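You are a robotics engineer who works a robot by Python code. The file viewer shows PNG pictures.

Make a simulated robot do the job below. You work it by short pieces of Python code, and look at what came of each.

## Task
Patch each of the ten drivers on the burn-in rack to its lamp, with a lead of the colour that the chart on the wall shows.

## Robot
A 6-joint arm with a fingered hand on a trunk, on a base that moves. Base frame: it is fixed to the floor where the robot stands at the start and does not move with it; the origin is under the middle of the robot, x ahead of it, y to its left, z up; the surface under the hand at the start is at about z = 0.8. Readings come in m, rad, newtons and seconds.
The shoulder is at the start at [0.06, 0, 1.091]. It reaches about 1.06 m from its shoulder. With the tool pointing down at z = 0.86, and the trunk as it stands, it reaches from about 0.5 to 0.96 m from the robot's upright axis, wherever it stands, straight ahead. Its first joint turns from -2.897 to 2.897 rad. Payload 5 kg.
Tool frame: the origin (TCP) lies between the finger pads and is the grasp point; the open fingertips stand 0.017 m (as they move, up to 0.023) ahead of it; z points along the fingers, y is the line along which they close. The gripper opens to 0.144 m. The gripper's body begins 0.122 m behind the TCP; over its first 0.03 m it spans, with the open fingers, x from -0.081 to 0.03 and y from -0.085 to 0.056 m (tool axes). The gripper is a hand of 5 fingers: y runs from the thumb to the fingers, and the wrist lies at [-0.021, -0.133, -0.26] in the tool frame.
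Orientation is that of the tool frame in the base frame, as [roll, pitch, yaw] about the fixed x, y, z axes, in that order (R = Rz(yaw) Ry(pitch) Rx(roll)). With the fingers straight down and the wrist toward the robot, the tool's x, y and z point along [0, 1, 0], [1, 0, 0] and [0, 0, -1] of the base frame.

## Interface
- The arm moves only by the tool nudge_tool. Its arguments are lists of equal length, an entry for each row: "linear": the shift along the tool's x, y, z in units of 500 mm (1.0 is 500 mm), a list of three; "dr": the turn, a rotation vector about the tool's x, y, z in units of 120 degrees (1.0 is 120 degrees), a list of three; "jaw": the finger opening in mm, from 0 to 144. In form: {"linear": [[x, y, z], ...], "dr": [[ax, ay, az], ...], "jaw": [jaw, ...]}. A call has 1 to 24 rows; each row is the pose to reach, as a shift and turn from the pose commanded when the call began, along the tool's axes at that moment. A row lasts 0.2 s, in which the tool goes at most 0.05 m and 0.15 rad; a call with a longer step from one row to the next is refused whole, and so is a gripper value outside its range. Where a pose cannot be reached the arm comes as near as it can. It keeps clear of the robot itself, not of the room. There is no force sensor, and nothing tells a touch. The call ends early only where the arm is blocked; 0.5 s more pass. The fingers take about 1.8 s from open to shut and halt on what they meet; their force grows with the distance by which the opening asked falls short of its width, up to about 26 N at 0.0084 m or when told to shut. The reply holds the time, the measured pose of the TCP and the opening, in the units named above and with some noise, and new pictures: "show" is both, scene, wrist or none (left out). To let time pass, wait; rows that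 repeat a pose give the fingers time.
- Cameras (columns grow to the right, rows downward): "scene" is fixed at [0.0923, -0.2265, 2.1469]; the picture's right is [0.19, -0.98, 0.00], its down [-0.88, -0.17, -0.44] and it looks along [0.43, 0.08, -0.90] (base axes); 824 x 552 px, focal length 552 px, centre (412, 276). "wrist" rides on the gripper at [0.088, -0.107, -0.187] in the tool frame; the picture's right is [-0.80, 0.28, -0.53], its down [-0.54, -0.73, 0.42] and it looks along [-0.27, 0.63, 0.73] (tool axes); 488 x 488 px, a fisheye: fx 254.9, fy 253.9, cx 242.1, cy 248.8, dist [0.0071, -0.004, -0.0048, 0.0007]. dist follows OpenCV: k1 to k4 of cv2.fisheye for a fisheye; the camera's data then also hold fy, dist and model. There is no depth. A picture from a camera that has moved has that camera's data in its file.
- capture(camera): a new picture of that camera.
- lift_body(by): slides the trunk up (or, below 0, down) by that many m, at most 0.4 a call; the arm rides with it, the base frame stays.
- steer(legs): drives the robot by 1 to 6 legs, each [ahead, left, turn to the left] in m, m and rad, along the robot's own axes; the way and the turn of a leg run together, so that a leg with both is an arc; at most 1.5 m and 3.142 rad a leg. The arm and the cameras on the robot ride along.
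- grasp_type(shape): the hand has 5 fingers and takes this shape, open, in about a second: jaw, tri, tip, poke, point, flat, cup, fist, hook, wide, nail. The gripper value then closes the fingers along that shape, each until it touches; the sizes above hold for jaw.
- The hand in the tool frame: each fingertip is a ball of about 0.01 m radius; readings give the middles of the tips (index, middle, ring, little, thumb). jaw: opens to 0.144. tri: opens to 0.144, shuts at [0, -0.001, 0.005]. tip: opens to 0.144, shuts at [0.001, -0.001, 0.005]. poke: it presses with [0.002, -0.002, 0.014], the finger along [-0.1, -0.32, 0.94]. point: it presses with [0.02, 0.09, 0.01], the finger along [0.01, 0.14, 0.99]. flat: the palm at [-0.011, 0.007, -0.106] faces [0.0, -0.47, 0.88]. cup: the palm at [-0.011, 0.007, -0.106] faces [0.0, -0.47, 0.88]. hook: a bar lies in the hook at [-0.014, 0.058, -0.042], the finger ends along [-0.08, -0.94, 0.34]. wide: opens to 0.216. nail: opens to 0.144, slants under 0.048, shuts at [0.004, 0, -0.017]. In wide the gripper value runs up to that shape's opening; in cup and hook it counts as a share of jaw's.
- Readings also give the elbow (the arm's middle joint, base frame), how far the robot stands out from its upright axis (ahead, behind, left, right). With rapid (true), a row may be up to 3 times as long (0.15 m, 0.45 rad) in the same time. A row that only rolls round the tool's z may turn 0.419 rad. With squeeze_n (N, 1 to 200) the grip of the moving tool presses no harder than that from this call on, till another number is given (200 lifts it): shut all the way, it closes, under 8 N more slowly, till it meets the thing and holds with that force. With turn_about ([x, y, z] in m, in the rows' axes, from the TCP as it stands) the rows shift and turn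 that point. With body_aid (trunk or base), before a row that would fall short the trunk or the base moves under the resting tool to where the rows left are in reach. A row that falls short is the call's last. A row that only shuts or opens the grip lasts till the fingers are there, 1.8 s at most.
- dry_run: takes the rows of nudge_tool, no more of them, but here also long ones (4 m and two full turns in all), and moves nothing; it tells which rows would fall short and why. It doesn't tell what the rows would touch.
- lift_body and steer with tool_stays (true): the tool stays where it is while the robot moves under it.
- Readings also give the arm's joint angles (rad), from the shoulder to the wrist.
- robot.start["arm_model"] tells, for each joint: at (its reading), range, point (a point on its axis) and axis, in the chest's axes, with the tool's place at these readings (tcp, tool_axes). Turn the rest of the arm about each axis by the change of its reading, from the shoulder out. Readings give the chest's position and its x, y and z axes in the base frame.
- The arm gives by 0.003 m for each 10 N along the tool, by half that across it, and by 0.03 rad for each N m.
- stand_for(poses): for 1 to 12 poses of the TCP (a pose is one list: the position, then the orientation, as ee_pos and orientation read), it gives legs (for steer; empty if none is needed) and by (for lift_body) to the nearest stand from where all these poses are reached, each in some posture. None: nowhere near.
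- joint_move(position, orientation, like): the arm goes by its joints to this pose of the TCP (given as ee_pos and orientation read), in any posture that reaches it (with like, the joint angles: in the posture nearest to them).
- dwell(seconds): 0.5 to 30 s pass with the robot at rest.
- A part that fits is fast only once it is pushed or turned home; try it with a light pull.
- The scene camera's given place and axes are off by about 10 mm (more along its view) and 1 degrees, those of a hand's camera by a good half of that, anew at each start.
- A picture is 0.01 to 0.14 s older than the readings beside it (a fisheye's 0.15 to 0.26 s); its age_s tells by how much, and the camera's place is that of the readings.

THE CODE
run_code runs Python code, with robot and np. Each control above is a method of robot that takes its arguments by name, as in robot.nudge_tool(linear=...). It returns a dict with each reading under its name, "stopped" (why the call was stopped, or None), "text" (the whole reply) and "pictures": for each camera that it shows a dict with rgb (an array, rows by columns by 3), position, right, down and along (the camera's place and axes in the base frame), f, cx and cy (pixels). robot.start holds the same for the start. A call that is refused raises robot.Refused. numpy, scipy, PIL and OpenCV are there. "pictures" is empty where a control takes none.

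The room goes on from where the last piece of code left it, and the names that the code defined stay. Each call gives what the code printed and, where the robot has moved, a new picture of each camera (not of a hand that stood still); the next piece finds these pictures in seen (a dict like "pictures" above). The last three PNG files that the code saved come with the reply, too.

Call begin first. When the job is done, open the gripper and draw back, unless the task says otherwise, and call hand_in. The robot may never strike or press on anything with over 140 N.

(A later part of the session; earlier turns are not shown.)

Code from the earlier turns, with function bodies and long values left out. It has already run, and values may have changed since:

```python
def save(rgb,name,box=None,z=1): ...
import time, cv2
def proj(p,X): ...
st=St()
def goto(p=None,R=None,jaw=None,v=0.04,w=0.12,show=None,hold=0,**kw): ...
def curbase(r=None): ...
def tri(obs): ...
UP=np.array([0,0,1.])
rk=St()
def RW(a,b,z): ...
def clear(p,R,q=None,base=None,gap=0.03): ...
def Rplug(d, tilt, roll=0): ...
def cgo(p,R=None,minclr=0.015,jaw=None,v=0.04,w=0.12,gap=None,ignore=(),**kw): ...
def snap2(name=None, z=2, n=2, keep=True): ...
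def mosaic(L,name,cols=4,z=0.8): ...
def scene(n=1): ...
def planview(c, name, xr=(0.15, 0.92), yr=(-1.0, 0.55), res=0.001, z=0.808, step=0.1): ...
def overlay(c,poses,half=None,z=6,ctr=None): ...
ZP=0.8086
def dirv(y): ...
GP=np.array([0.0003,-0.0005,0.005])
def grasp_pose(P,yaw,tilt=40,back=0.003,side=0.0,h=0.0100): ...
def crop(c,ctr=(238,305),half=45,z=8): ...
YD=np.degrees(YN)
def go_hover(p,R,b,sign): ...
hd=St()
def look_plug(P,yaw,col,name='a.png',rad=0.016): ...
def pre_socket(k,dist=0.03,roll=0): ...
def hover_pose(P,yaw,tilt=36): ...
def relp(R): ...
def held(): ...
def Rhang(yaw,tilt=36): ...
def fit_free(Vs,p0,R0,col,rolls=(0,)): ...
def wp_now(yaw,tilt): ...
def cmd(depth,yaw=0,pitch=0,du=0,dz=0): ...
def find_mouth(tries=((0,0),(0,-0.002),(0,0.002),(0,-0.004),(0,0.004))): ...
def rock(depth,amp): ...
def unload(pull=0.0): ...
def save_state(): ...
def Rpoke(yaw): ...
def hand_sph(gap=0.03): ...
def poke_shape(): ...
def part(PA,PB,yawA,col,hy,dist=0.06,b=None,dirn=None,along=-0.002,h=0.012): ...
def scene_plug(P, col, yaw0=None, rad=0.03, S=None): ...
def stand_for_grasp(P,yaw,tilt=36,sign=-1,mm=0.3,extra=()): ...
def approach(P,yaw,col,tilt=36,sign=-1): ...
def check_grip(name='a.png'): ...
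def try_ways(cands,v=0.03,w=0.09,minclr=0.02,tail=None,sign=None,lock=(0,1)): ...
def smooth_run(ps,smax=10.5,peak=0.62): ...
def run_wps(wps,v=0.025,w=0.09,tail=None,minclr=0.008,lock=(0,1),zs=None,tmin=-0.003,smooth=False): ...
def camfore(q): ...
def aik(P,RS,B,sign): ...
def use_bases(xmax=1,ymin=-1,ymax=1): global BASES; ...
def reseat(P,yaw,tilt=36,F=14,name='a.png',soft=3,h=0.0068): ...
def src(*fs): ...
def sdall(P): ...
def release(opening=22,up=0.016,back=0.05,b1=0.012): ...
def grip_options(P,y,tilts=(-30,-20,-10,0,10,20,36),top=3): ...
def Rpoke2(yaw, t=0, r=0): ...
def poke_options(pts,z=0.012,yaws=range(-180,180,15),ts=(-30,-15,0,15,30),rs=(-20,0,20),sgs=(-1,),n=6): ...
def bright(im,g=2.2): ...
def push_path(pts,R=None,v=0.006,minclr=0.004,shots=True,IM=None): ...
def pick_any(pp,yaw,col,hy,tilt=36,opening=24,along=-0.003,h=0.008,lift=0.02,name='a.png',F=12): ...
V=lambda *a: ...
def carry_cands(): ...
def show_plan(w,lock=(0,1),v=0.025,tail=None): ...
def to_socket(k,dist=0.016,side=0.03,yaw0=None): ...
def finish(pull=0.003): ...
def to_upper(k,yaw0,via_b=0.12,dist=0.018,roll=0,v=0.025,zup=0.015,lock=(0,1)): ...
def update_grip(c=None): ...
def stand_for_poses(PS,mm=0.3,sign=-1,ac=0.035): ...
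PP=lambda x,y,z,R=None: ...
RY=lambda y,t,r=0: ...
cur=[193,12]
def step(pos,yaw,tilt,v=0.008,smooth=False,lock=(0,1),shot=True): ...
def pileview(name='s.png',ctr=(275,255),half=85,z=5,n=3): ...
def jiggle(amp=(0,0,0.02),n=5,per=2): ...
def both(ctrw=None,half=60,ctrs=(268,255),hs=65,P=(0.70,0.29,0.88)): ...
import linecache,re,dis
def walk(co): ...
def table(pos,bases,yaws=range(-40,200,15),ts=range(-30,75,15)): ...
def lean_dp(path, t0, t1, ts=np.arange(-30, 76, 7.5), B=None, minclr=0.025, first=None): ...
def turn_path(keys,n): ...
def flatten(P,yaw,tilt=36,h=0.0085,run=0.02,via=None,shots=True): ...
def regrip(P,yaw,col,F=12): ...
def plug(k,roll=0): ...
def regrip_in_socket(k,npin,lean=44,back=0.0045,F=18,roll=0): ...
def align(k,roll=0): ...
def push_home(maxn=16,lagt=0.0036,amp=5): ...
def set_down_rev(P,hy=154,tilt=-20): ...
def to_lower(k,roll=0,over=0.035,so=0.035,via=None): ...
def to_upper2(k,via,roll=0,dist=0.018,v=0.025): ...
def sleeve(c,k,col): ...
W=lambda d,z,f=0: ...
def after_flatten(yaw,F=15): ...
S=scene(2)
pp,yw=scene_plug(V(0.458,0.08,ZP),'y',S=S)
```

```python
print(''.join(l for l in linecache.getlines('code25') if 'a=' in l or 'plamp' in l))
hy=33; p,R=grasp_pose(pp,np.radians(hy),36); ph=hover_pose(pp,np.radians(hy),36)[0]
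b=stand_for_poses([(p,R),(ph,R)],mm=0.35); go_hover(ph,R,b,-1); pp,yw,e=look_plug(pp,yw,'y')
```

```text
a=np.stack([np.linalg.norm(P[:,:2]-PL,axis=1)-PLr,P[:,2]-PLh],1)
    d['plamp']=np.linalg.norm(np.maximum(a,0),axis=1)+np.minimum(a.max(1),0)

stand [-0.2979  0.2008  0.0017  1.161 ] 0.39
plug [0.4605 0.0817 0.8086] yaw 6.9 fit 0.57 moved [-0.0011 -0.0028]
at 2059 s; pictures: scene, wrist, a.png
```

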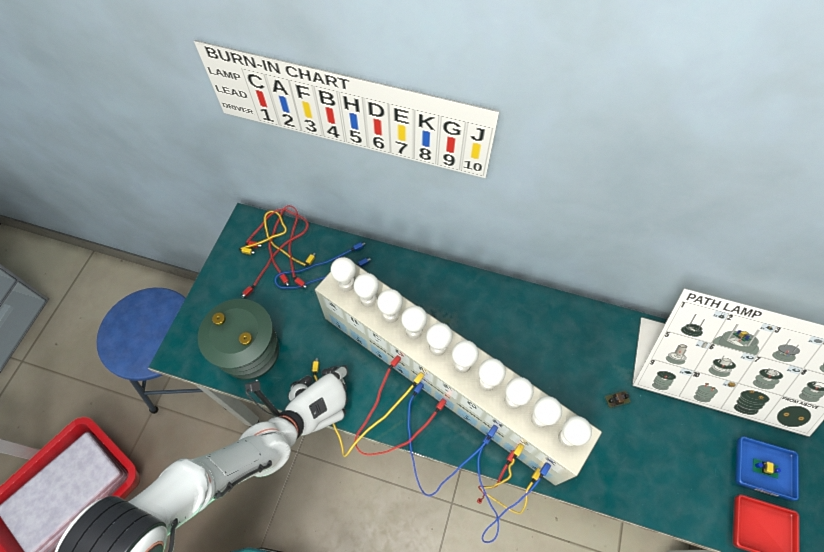

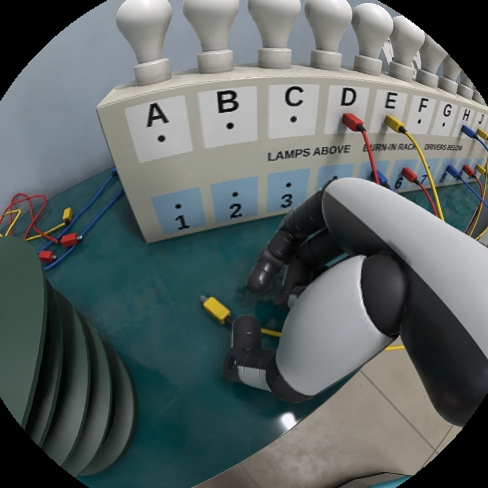

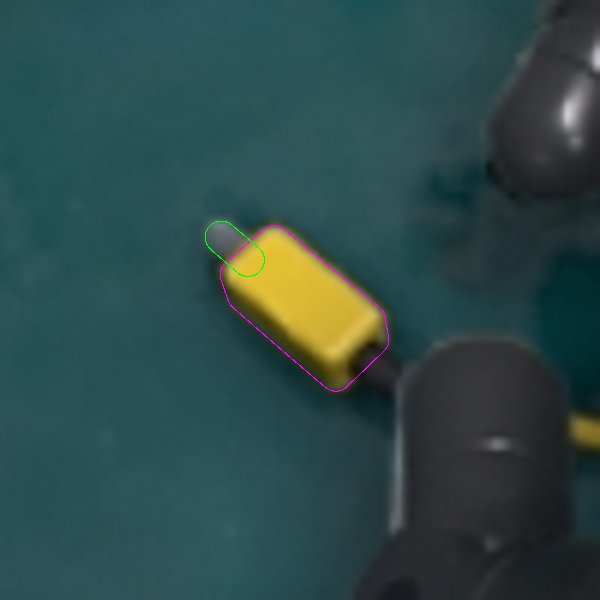

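```python
def shift_plug(pp,yw,col,hy,to,hy2,tilt=36,tilt2=None,via=()):
    p,R=grasp_pose(pp,np.radians(hy),tilt,0.001,0,0.0085); hd.col=col; tilt2=tilt if tilt2 is None else tilt2
    cgo(p+UP*0.022,R,jaw=26,v=0.02,minclr=0.008,ignore=('table',)); goto(p+UP*0.005,v=0.008); goto(p,v=0.003,hold=1)
    goto(jaw=0,hold=1,squeeze_n=5); goto(p+UP*0.006,v=0.003); held(); goto(jaw=0,hold=1,squeeze_n=8)
    for P,y,t in list(via)+[(to,hy2,tilt2)]:
        p2,R2=grasp_pose(P,np.radians(y),t,0.001,0,0.0085); cgo(p2+UP*0.008,R2,v=0.008,w=0.06,minclr=0.008,ignore=('table',)); held()
    goto(jaw=0,hold=1,squeeze_n=3); goto(p2+UP*0.001,v=0.002,hold=1); cur[:]=[hy2,tilt2]
shift_plug(pp,yw,'y',27,(0.455,0.025),22); regrip((0.455,0.025),15,'y',F=16)
```

```text
plug [0.4538 0.0303 0.8086] yaw 29.7 fit 0.51 moved [-0.0012  0.0053]
plug [0.4529 0.0305 0.8086] yaw 29.9 fit 0.54 moved [-0.0009  0.0002]
in hand [ 0.0058 -0.0034 -0.0116] [-1.7 -0.2  3.5] fit 1.09 balls in plug axes [-0.0041 -0.0161  0.0032] [-0.0044  0.0133  0.0039]
zerr 0.0007 gap 0.0085 0.0067 lifted [ 0.0053 -0.0032 -0.0105] [-1.7 -0.7  3.6] fit 1.13 tip [ 0.021  -0.0045  0.0007]
at 2085 s; pictures: scene, wrist, a.png
```

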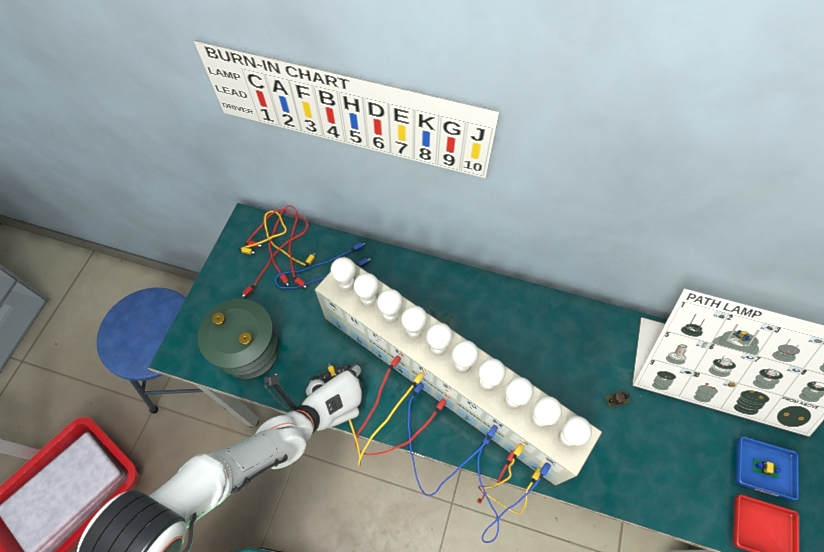

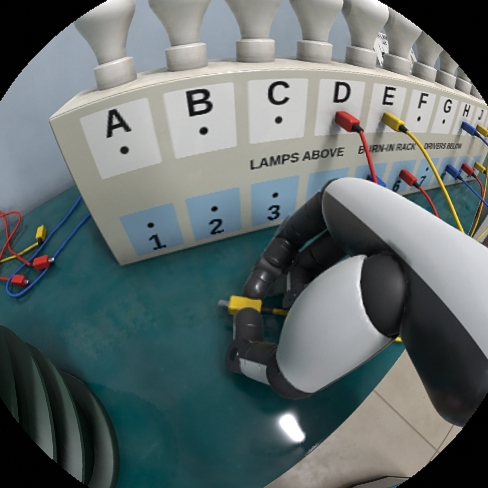

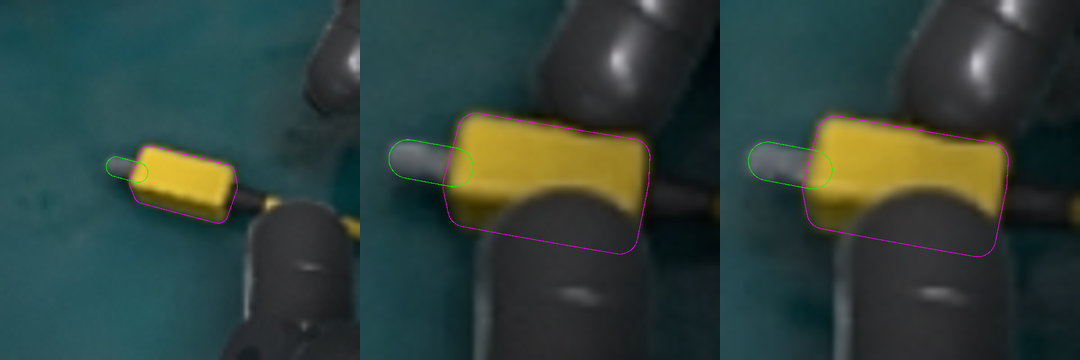

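```python
def sock_pose(k,so,du=0,dz=0,roll=0): return (pre_socket(k,so,roll)[0]+rk.u*du+UP*dz,YD,hd.tilt,roll)
w=[wp_now(*cur),(V(0.42,0.02,0.96),5,36),(RW(-0.44,-0.11,0.99),YD,36),sock_pose('7',0.04,-0.02,0.13,2),sock_pose('7',0.03,-0.018,0.035,2),sock_pose('7',0.028,0,0.02,2),sock_pose('7',0.025,0,0,2),sock_pose('7',0.016,0,0,2)]
run_wps(w,v=0.02,tail=[pre_socket('7',-0.012,2)[0]],minclr=0.005); cur[:]=[YD,36]
c=update_grip(); save(c['rgb'],'w.png',None,2)
```

```text
plan ((0.05, 0.3), []) 35 {'table': 0.036, 'rack': 0.035, 'plugs': 0.014}
grip: shift [ 0.3 -0.4  0.1] turn [-1.3 -2.5 -0.7] fit 1.05 lean 32.8
at 2095 s; pictures: scene, wrist, w.png
```

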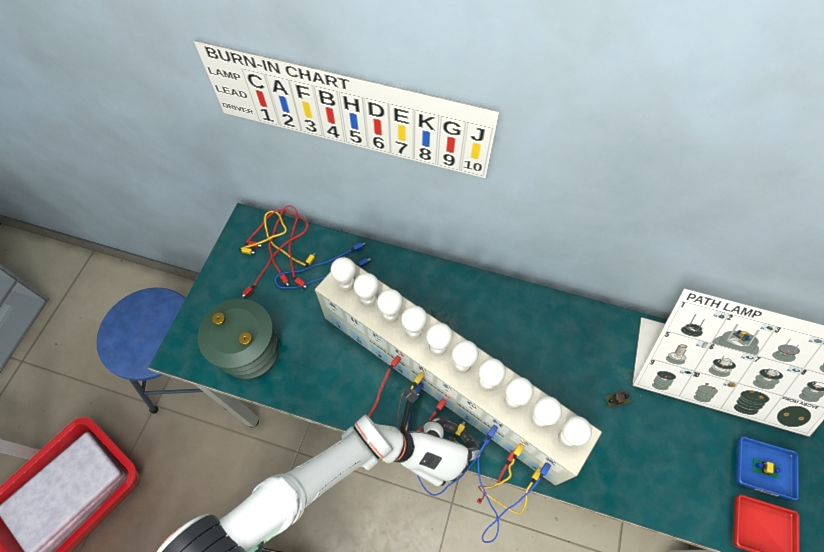

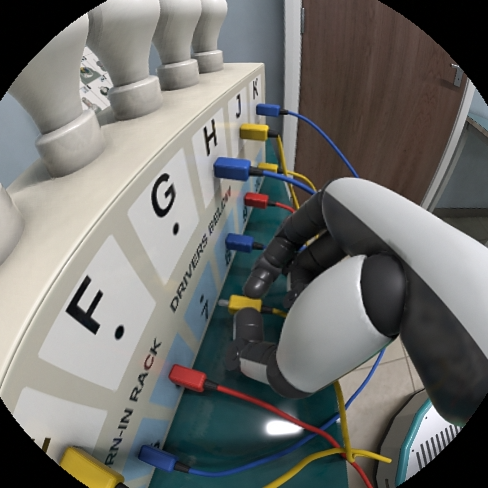

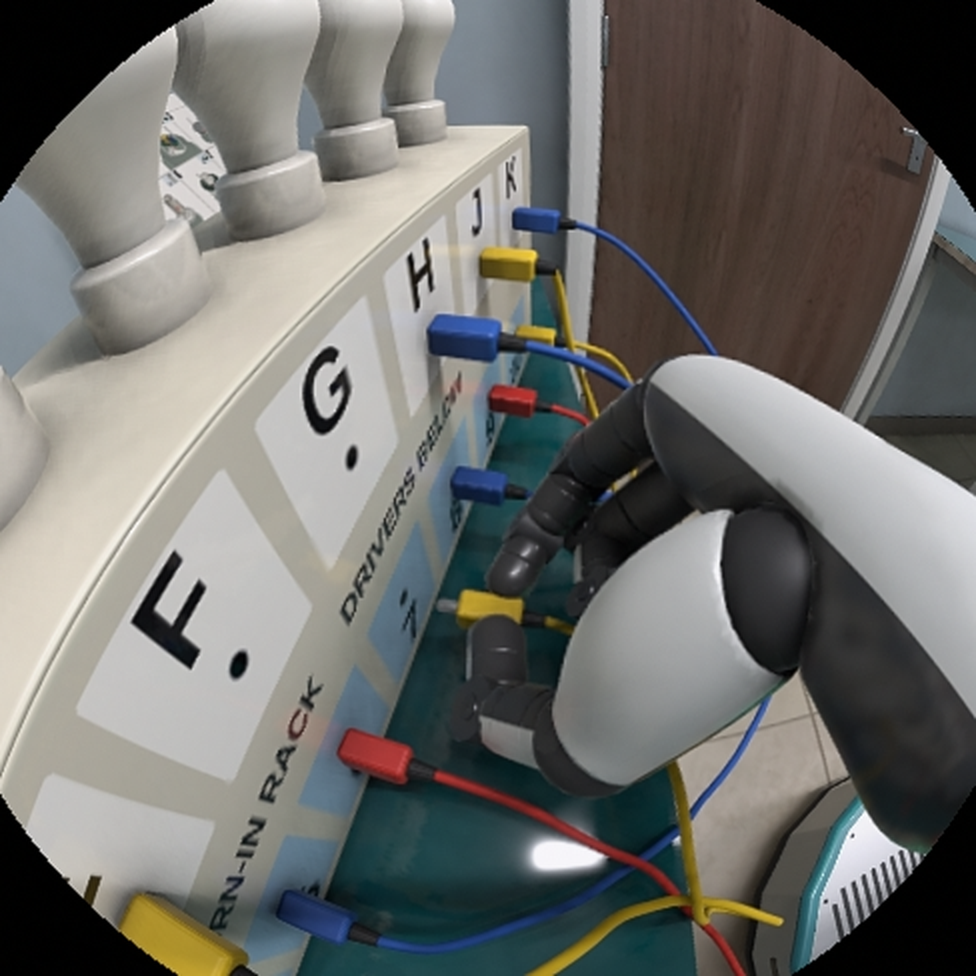

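```python
plug('7',2)
```

```text
grip: shift [-0.   0.   0.1] turn [-0.4  0.1 -0.1] fit 1.04 lean 33.0
{'rack': 0.009, 'lamps': 0.038, 'plugs': 0.01}
7 pin(u,n,z) [  2.  -17.    0.2] yaw,pitch [-2.6  3.3] slip 0.0 fit 1.06 dots 3 lag 1.2
7 pin(u,n,z) [  1.3 -13.   -0.8] yaw,pitch [-0.2  0.5] slip -0.0 fit 0.95 dots 3 lag 1.0
7 pin(u,n,z) [ 0.2 -7.9 -0.7] yaw,pitch [-0.3  0.4] slip -0.1 fit 1.01 dots 3 lag 0.7
(0, 0) 7 pin(u,n,z) [ 0.6 -0.5  0.7] yaw,pitch [-1.5  0.9] slip -0.7 fit 0.86 dots 2 lag 2.5
mouth True
  d 4.0 gap 6.1 7 pin(u,n,z) [0.9 1.5 0.8] yaw,pitch [0.1 0.3] slip -1.2 fit 1.00 dots 2 lag 2.6
  d 5.6 gap 6.1 7 pin(u,n,z) [0.5 1.7 0.2] yaw,pitch [-2.3  0.4] slip -1.7 fit 0.81 dots 2 lag 2.5
  d 7.2 gap 6.1 7 pin(u,n,z) [-0.4  2.9  0.3] yaw,pitch [-7.2  0.2] slip -2.2 fit 0.82 dots 2 lag 4.8
  d 8.8 gap 6.1 7 pin(u,n,z) [0.  3.8 0.1] yaw,pitch [-5.3  0.4] slip -2.8 fit 0.79 dots 2 lag 2.0
  d 10.4 gap 5.7 7 pin(u,n,z) [ 0.2  5.1 -0. ] yaw,pitch [-3.7  0.5] slip -3.2 fit 0.85 dots 2 lag 3.8
  d 12.0 gap 5.8 7 pin(u,n,z) [-0.6  5.8  0.4] yaw,pitch [-4.2  0.1] slip -3.9 fit 0.78 dots 2 lag 3.5
  d 13.2 gap 5.8 7 pin(u,n,z) [-0.6  5.9  0.5] yaw,pitch [-3.5  0.2] slip -4.2 fit 0.82 dots 2 lag 3.7
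pull 7 pin(u,n,z) [0.3 5.6 0.4] yaw,pitch [0.2 0.3] slip -1.6 fit 0.97 dots 2 lag -0.4
{'rack': 0.02, 'plugs': 0.009}
7 gap to face 0.5 mm roll,pitch,yaw [ 3.2 -1.9  3. ] fit 0.84 dots ['F', 'G']
at 2140 s; pictures: scene, wrist, a.png
```

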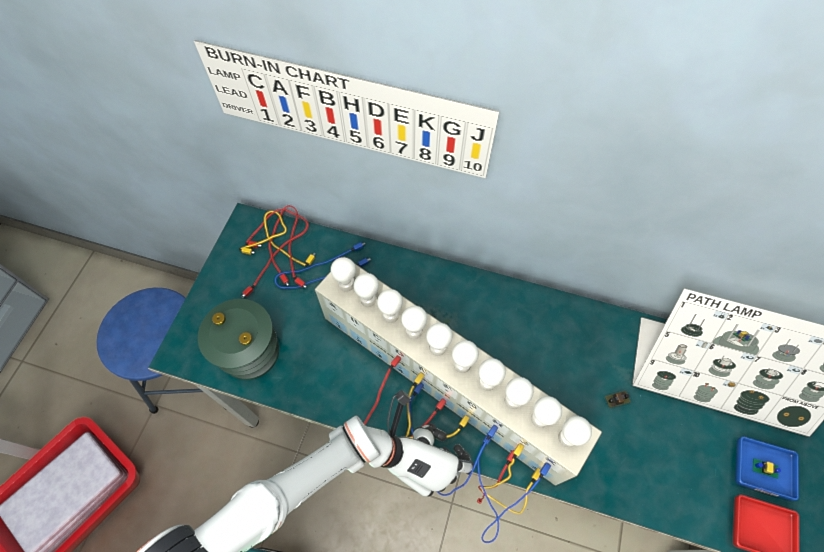

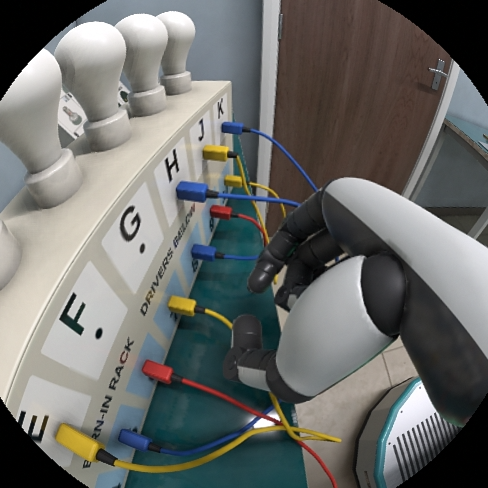

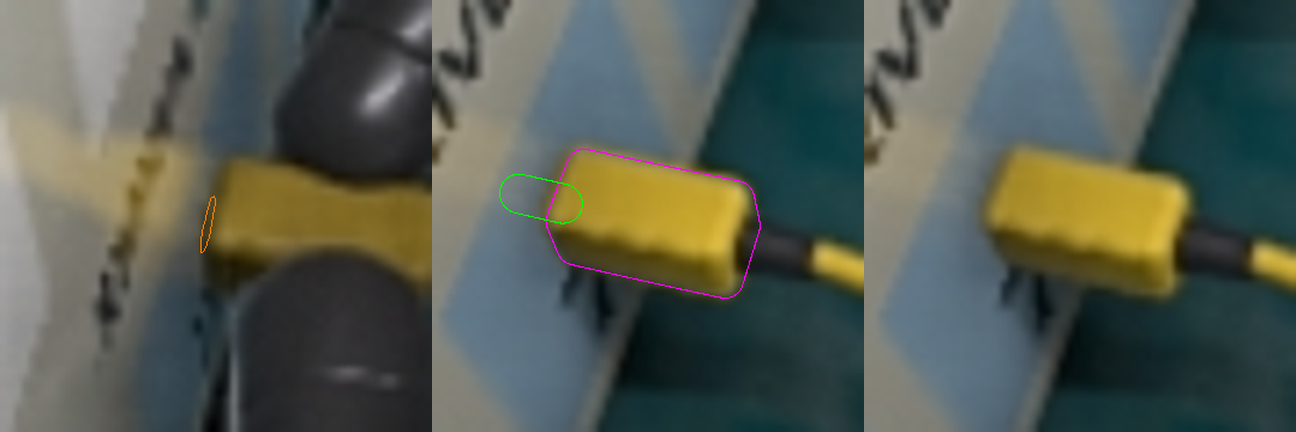

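```python
goto(st.p+UP*0.05-rk.u*0.012,v=0.01); goto(st.p+UP*0.07-rk.n*0.03,v=0.02)
ks=sorted([k for k in linecache.cache if k.startswith('code') and any('Rhang' in l for l in linecache.getlines(k))],key=lambda k:int(k[4:]))
print(ks)
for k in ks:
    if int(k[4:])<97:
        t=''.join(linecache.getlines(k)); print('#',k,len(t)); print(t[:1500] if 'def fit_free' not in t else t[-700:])
S=scene(2); planview(S,'s.png',xr=(0.05,0.65),yr=(-0.65,0.25),res=0.0008)
```

```text
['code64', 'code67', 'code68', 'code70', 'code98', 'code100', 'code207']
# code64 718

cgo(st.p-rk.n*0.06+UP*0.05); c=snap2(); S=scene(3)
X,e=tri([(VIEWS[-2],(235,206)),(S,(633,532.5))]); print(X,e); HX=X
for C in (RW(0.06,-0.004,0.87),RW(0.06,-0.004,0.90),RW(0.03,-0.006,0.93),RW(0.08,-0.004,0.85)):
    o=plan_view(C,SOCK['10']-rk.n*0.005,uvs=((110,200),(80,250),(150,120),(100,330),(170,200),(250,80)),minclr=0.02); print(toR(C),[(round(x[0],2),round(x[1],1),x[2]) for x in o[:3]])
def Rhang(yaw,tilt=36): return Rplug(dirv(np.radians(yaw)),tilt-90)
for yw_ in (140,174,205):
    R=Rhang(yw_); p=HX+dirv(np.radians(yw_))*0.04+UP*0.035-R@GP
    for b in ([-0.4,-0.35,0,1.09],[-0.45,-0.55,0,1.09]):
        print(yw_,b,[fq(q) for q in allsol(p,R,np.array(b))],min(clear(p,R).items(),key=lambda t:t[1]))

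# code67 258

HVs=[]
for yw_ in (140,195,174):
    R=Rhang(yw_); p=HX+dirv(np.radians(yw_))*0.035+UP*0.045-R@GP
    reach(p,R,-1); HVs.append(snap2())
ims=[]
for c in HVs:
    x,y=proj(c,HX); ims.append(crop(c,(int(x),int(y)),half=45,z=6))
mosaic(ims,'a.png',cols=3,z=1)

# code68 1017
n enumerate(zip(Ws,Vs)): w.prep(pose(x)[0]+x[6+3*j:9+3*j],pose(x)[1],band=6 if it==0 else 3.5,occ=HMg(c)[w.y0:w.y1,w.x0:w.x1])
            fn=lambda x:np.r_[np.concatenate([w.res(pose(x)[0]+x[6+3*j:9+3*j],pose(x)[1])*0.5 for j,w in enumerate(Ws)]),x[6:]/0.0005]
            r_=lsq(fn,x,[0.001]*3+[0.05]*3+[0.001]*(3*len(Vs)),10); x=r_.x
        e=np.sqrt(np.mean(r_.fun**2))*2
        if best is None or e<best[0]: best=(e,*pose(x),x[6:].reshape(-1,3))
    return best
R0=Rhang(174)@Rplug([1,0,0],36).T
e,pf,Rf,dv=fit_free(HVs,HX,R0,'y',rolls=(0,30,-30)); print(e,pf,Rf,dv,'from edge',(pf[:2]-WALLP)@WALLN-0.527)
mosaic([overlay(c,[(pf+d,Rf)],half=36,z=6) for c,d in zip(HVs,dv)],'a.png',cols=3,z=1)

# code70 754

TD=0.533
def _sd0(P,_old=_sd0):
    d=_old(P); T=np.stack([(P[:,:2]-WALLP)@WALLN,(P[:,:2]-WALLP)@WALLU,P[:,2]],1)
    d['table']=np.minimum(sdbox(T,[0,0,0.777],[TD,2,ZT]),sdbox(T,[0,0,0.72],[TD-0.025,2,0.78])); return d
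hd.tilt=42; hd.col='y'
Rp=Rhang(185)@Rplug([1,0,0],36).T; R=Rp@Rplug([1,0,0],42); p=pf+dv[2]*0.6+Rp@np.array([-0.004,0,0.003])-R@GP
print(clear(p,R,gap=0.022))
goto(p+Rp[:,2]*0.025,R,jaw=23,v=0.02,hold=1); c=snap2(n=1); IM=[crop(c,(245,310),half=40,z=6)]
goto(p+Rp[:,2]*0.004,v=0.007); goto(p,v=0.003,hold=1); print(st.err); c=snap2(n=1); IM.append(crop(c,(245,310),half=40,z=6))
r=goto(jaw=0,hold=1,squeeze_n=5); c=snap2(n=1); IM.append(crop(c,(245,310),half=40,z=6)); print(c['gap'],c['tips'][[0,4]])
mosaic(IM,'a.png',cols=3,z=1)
at 2143 s; pictures: scene, wrist, s.png
```

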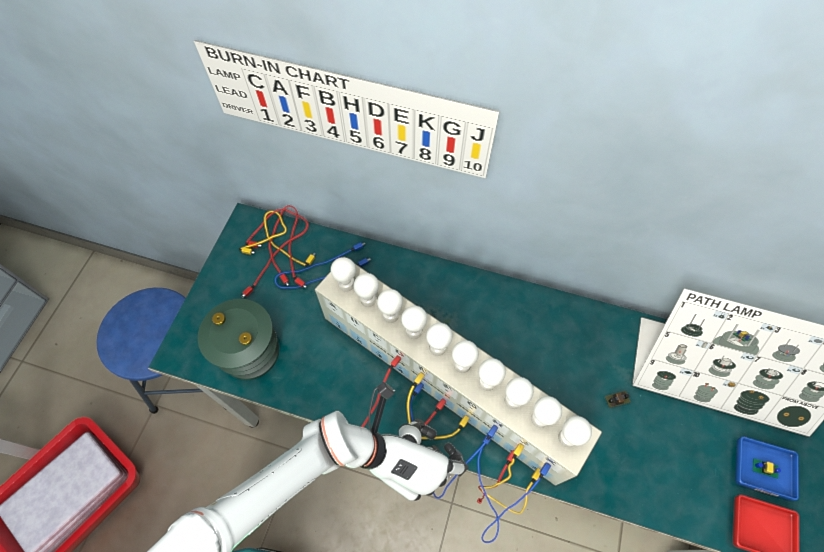

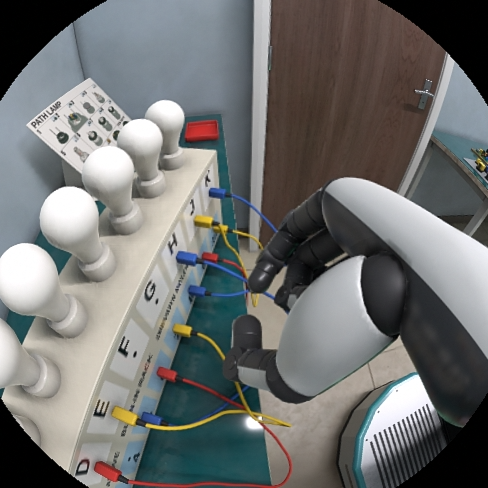

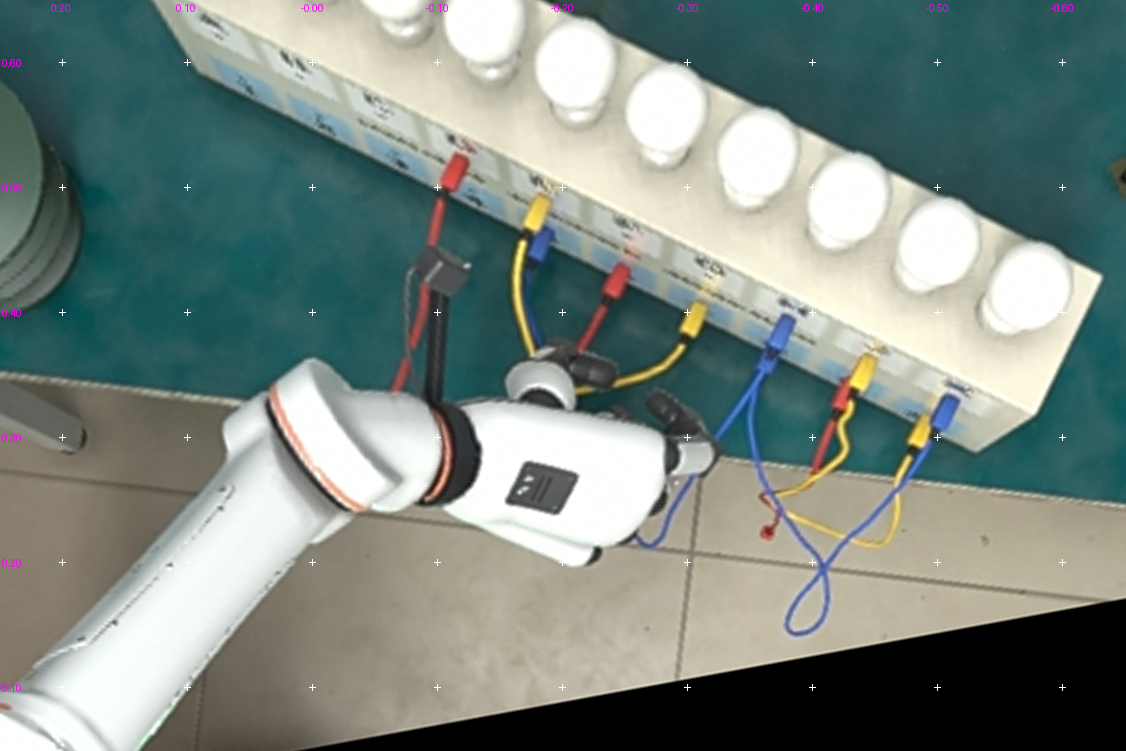

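```python
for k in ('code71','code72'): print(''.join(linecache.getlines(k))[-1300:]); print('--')
HX=V(0.2645,-0.4018,0.4229); use_bases(xmax=-0.35)
PS=[(HX+dirv(np.radians(y))*0.035+UP*0.045-Rhang(y)@GP,Rhang(y)) for y in (140,195,174)]+[(HX-Rhang(y,42)@GP,Rhang(y,42)) for y in (160,190)]
b=stand_for_poses(PS,mm=0.35)
```

```text
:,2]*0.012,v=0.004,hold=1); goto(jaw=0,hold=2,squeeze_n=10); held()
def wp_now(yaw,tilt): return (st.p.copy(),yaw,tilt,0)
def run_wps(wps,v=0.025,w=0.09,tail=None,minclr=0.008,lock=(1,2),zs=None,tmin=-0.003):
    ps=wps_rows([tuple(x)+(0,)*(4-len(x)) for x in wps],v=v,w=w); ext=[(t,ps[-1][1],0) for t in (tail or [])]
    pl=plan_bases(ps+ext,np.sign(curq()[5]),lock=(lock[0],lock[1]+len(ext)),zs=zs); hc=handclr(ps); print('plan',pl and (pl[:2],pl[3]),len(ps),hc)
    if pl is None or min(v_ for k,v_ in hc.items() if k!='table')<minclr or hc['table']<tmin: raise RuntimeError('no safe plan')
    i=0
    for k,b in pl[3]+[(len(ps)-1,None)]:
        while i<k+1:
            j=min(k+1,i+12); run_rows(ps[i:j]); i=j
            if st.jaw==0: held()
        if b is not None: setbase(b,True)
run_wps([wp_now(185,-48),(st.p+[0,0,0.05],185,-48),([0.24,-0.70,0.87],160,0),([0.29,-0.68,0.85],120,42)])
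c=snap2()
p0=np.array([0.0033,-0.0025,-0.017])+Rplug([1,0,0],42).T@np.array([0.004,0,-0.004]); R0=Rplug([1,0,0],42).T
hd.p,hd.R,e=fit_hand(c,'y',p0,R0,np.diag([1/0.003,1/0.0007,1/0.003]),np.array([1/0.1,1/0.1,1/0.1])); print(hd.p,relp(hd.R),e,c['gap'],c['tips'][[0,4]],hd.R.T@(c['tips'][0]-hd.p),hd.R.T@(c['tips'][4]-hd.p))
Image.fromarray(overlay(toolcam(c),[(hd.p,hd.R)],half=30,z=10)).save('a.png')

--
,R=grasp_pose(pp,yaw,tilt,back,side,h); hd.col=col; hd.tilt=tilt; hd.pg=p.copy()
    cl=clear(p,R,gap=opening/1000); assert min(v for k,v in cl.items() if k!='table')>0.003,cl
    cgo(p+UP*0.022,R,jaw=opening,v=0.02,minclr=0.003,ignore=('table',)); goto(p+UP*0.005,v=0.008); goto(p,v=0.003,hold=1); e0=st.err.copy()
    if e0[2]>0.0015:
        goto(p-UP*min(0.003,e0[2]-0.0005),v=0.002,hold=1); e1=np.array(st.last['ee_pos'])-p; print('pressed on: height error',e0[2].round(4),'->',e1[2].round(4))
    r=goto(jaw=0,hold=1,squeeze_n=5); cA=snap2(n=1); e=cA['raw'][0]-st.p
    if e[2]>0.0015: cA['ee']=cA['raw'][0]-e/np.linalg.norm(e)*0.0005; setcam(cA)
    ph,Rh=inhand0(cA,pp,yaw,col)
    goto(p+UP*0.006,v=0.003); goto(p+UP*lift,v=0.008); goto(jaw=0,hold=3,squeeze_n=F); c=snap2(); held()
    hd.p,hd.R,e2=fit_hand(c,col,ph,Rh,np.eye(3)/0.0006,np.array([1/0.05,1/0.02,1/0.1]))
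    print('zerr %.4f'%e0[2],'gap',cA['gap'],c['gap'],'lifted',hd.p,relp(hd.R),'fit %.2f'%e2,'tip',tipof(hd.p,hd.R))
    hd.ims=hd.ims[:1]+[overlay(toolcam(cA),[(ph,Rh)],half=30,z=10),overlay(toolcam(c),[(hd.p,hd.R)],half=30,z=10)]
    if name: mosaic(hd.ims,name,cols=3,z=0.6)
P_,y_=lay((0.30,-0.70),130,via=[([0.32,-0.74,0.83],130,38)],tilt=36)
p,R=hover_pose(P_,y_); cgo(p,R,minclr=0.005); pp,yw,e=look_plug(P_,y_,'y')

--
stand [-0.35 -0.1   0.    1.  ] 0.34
at 2143 s; pictures: none, as the robot has not moved
```

```python
hov=lambda y:(HX+dirv(np.radians(y))*0.04+UP*0.045-Rhang(y)@GP,y,-54)
cands=[]
for xm in (0.05,0.0):
    for ym,tm in ((60,20),(60,40),(90,0),(40,30)):
        cands.append([wp_now(YD,st_t) for st_t in (33,)]+[(V(0.15,-0.27,1.02),-10,36),(V(xm,-0.28,0.92),20,36),(V(xm,-0.33,0.72),ym,tm),(V(xm+0.04,-0.36,0.56),125,-30),hov(140)])
w=try_ways(cands,v=0.04,w=0.12,tail=None); show_plan(w,v=0.04)
```

```text
[(3.24, 1), (3.28, 3), (3.3, 0), (3.35, 5), (3.38, 2), (3.44, 7), (3.45, 4), (3.5, 6)]
55 ((3.26, 0.2), [(0, [0.28, -0.26, 0.99], [-0.5, 0.05, 0.0, 1.16]), (18, [0.05, -0.32, 0.74], [-0.35, -0.05, 0.0, 1.16])]) {}
at 2143 s; pictures: none, as the robot has not moved
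```

```python
run_wps(w,v=0.04,w=0.12); HVs=[snap2(n=2)]; cur[:]=[140,-54]
for y in (195,170):
    run_wps([wp_now(*cur),hov(y)],v=0.03); cur[:]=[y,-54]; HVs.append(snap2(n=2))
mosaic([bright(crop(c,tuple(proj(c,HX).astype(int)),half=45,z=6),1.5) for c in HVs],'a.png',cols=3,z=1); print(curbase())
```

```text
plan ((3.24, 0.2), [(0, [-0.5, 0.05, 0.0, 1.16]), (15, [-0.35, -0.05, 0.0, 1.16])]) 43 {}
  tool moved by [ 0.0014  0.0007 -0.0008] base [-0.4979  0.0528  0.0017  1.1609]
  tool moved by [-0.0021 -0.0001  0.0007] base [-0.3515 -0.0504  0.0001  1.1613]
plan ((1.79, 0.3), [(0, [-0.35, -0.1, 0.0, 1.0])]) 11 {}
  tool moved by [ 0.0007  0.0024 -0.0004] base [-0.3509 -0.0998  0.0001  0.9998]
plan ((0.0, 0.3), []) 5 {}
[-0.351  -0.1     0.0001  0.9998]
at 2177 s; pictures: scene, wrist, a.png
```

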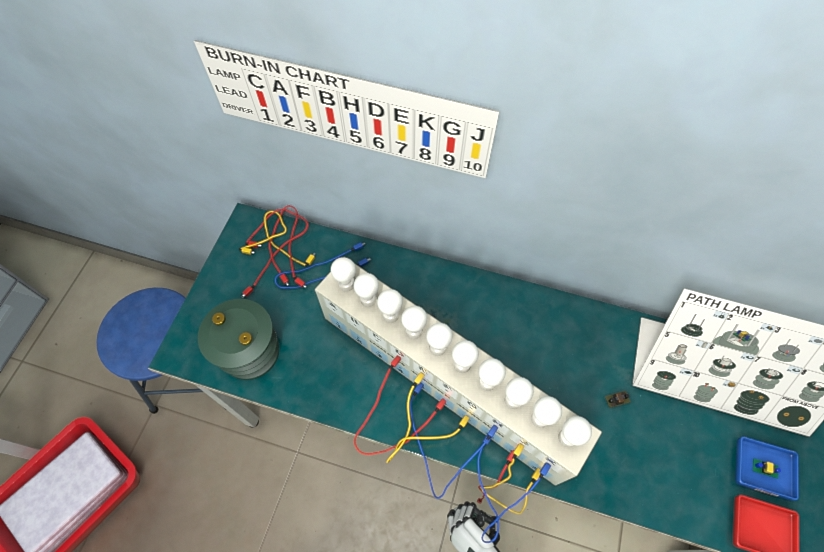

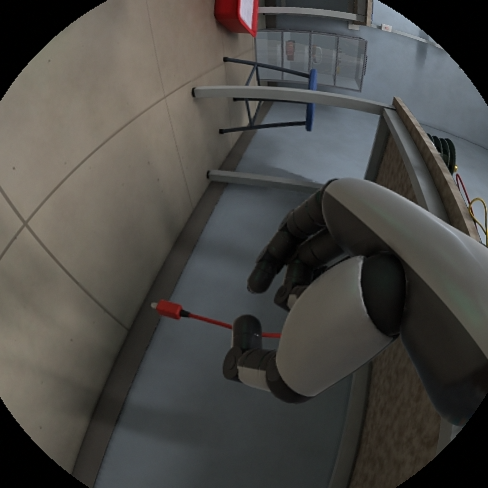

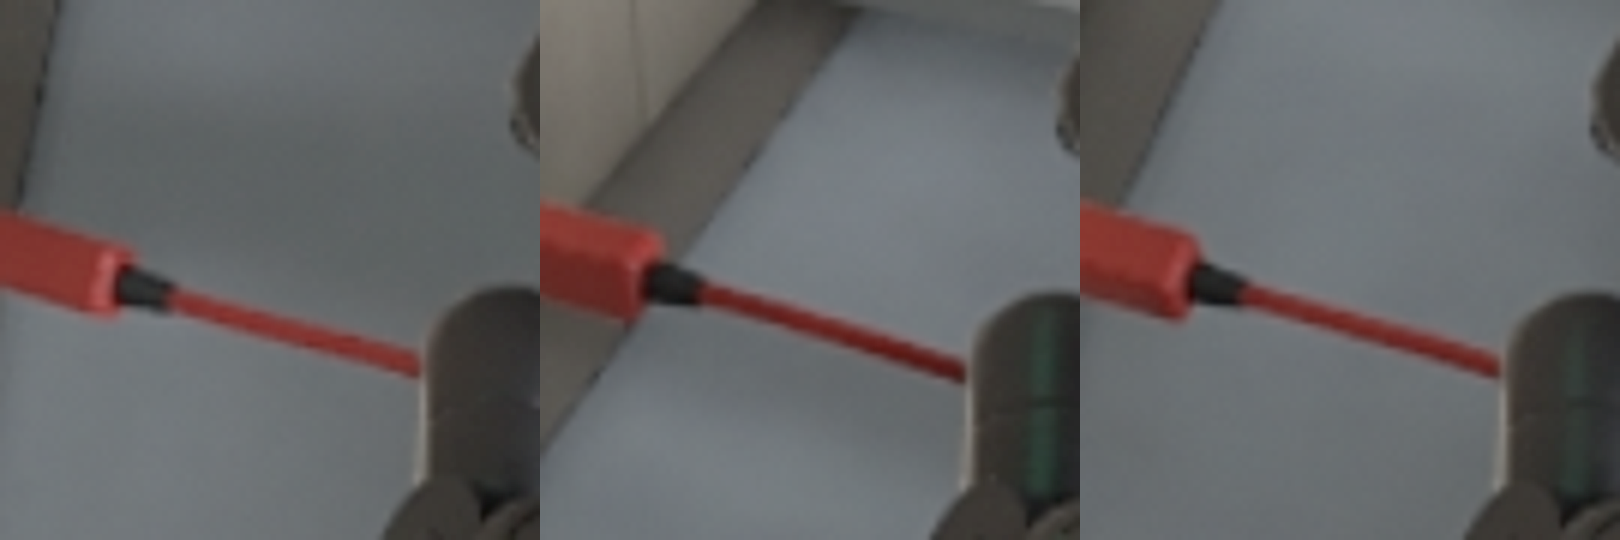

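```python
from PIL import Image
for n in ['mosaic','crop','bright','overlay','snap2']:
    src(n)
ims=[c['rgb'] for c in HVs]
Image.fromarray(np.hstack(ims)).resize((1464*4//3,488*4//3)).save('a.png')
print([proj(c,HX) for c in HVs])
```

```text
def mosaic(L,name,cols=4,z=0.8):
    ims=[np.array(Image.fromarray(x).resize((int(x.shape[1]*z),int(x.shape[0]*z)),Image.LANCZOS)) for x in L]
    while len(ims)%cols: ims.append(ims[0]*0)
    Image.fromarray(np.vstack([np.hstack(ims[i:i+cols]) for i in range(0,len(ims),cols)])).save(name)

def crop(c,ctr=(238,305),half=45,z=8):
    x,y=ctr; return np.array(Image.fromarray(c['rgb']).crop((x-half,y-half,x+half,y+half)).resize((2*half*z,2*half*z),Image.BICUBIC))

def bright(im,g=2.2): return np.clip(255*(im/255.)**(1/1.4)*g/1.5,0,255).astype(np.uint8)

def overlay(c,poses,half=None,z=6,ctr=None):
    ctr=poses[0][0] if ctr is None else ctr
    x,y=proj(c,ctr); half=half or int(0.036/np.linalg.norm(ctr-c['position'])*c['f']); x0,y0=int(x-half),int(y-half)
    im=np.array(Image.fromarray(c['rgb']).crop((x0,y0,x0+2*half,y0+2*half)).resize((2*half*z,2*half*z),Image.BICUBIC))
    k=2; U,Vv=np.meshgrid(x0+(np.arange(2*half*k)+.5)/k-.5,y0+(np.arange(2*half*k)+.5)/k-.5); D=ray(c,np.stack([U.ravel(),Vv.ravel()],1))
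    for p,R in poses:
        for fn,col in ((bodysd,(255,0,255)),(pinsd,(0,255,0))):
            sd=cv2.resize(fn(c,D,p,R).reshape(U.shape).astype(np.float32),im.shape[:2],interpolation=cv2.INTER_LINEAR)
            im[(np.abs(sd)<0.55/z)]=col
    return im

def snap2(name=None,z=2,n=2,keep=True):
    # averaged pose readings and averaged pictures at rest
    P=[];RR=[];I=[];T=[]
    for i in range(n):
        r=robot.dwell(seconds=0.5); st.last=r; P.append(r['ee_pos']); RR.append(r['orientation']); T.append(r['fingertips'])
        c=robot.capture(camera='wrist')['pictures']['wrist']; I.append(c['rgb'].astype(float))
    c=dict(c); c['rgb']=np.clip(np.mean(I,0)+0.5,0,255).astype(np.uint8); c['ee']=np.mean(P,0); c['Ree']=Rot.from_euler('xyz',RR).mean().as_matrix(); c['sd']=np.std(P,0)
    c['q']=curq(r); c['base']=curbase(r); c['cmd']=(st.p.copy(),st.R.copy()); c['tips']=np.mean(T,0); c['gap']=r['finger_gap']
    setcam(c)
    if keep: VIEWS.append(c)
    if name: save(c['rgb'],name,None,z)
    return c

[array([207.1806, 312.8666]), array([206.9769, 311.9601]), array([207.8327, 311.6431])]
at 2177 s; pictures: a.png
```

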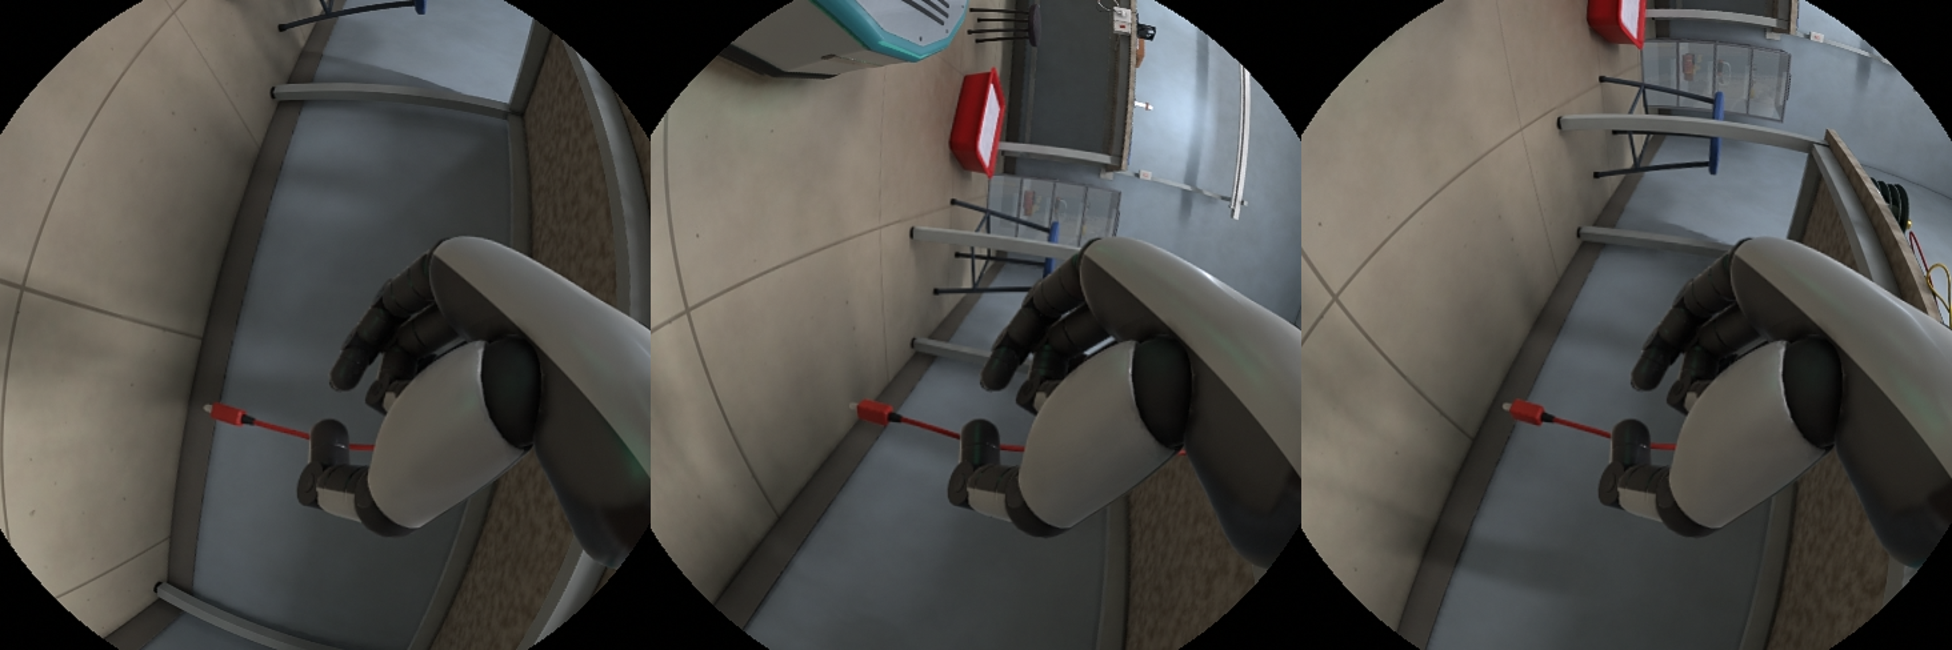

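```python
def redblob(c,guess,rad=14):
    im=c['rgb'].astype(float); m=(im[...,0]>1.9*im[...,1])&(im[...,0]>60)
    m=cv2.morphologyEx(m.astype(np.uint8),cv2.MORPH_OPEN,np.ones((5,5),np.uint8))>0
    Y,X=np.nonzero(m); k=np.hypot(X-guess[0],Y-guess[1])<rad+6
    return np.array([X[k].mean(),Y[k].mean()])
px=[redblob(c,g) for c,g in zip(HVs,[(171,311),(168,309),(169,310)])]; print(px)
X,res=tri(list(zip(HVs,px))); print(X,res)
print(GP, st.p, curbase())
```

```text
[array([169.8689, 310.412 ]), array([167.1771, 308.7286]), array([168.2524, 308.4409])]
[ 0.2657 -0.4102  0.3824] [array([ 0.1, -0.3]), array([-0.5, -0.7]), array([0.5, 0.8])]
[ 0.0033 -0.0005 -0.017 ] [ 0.2406 -0.3971  0.4606] [-0.351  -0.1     0.0001  0.9998]
at 2177 s; pictures: none, as the robot has not moved
```

```python
HX=X.copy(); HVs=[]
for y in (145,195,170):
    p,yy,t=hov(y); q,m=aik(p,RY(yy,t),curbase()[None],-1); print(y,p,m,clear(p,RY(yy,t),gap=0.022))
for y in (145,195,170):
    p,yy,t=hov(y); step(p,yy,t,v=0.012,shot=False); robot.dwell(seconds=0.8); HVs.append(snap2(n=2))
e,pf,Rf,dv=fit_free(HVs,HX,Rhang(174)@Rplug([1,0,0],36).T,'r',rolls=(0,30,-30)); print(e,pf,Rf,dv*1000)
mosaic([cv2.resize(overlay(c,[(pf+d,Rf)]),(600,600)) for c,d in zip(HVs,dv)],'a.png',cols=3,z=1)
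```

```text
145 [ 0.246  -0.3958  0.4201] [0.5918] {'table': 0.182, 'rack': 0.201, 'lamps': 0.366, 'plamp': 0.524, 'wall': 0.551, 'sheet': 0.503, 'plugs': 0.303}
195 [ 0.242  -0.416   0.4201] [0.2784] {'table': 0.172, 'rack': 0.17, 'lamps': 0.334, 'plamp': 0.591, 'wall': 0.387, 'sheet': 0.436, 'plugs': 0.28}
170 [ 0.2418 -0.4055  0.4201] [0.5184] {'table': 0.194, 'rack': 0.201, 'lamps': 0.358, 'plamp': 0.557, 'wall': 0.474, 'sheet': 0.498, 'plugs': 0.293}
plan ((0.0, 0.3), []) 5 {}
plan ((0.53, 0.2), []) 10 {}
plan ((0.01, 0.3), []) 5 {}
0.7420567769745826 [ 0.2695 -0.4085  0.3818] [[ 0.0239 -0.2666 -0.9635]
 [-0.015  -0.9638  0.2663]
 [-0.9996  0.0081 -0.027 ]] [[-1.6774 -0.5873  0.078 ]
 [ 0.0817  0.9274  0.5962]
 [ 0.3403 -0.0299 -0.8442]]
at 2188 s; pictures: scene, wrist, a.png
```

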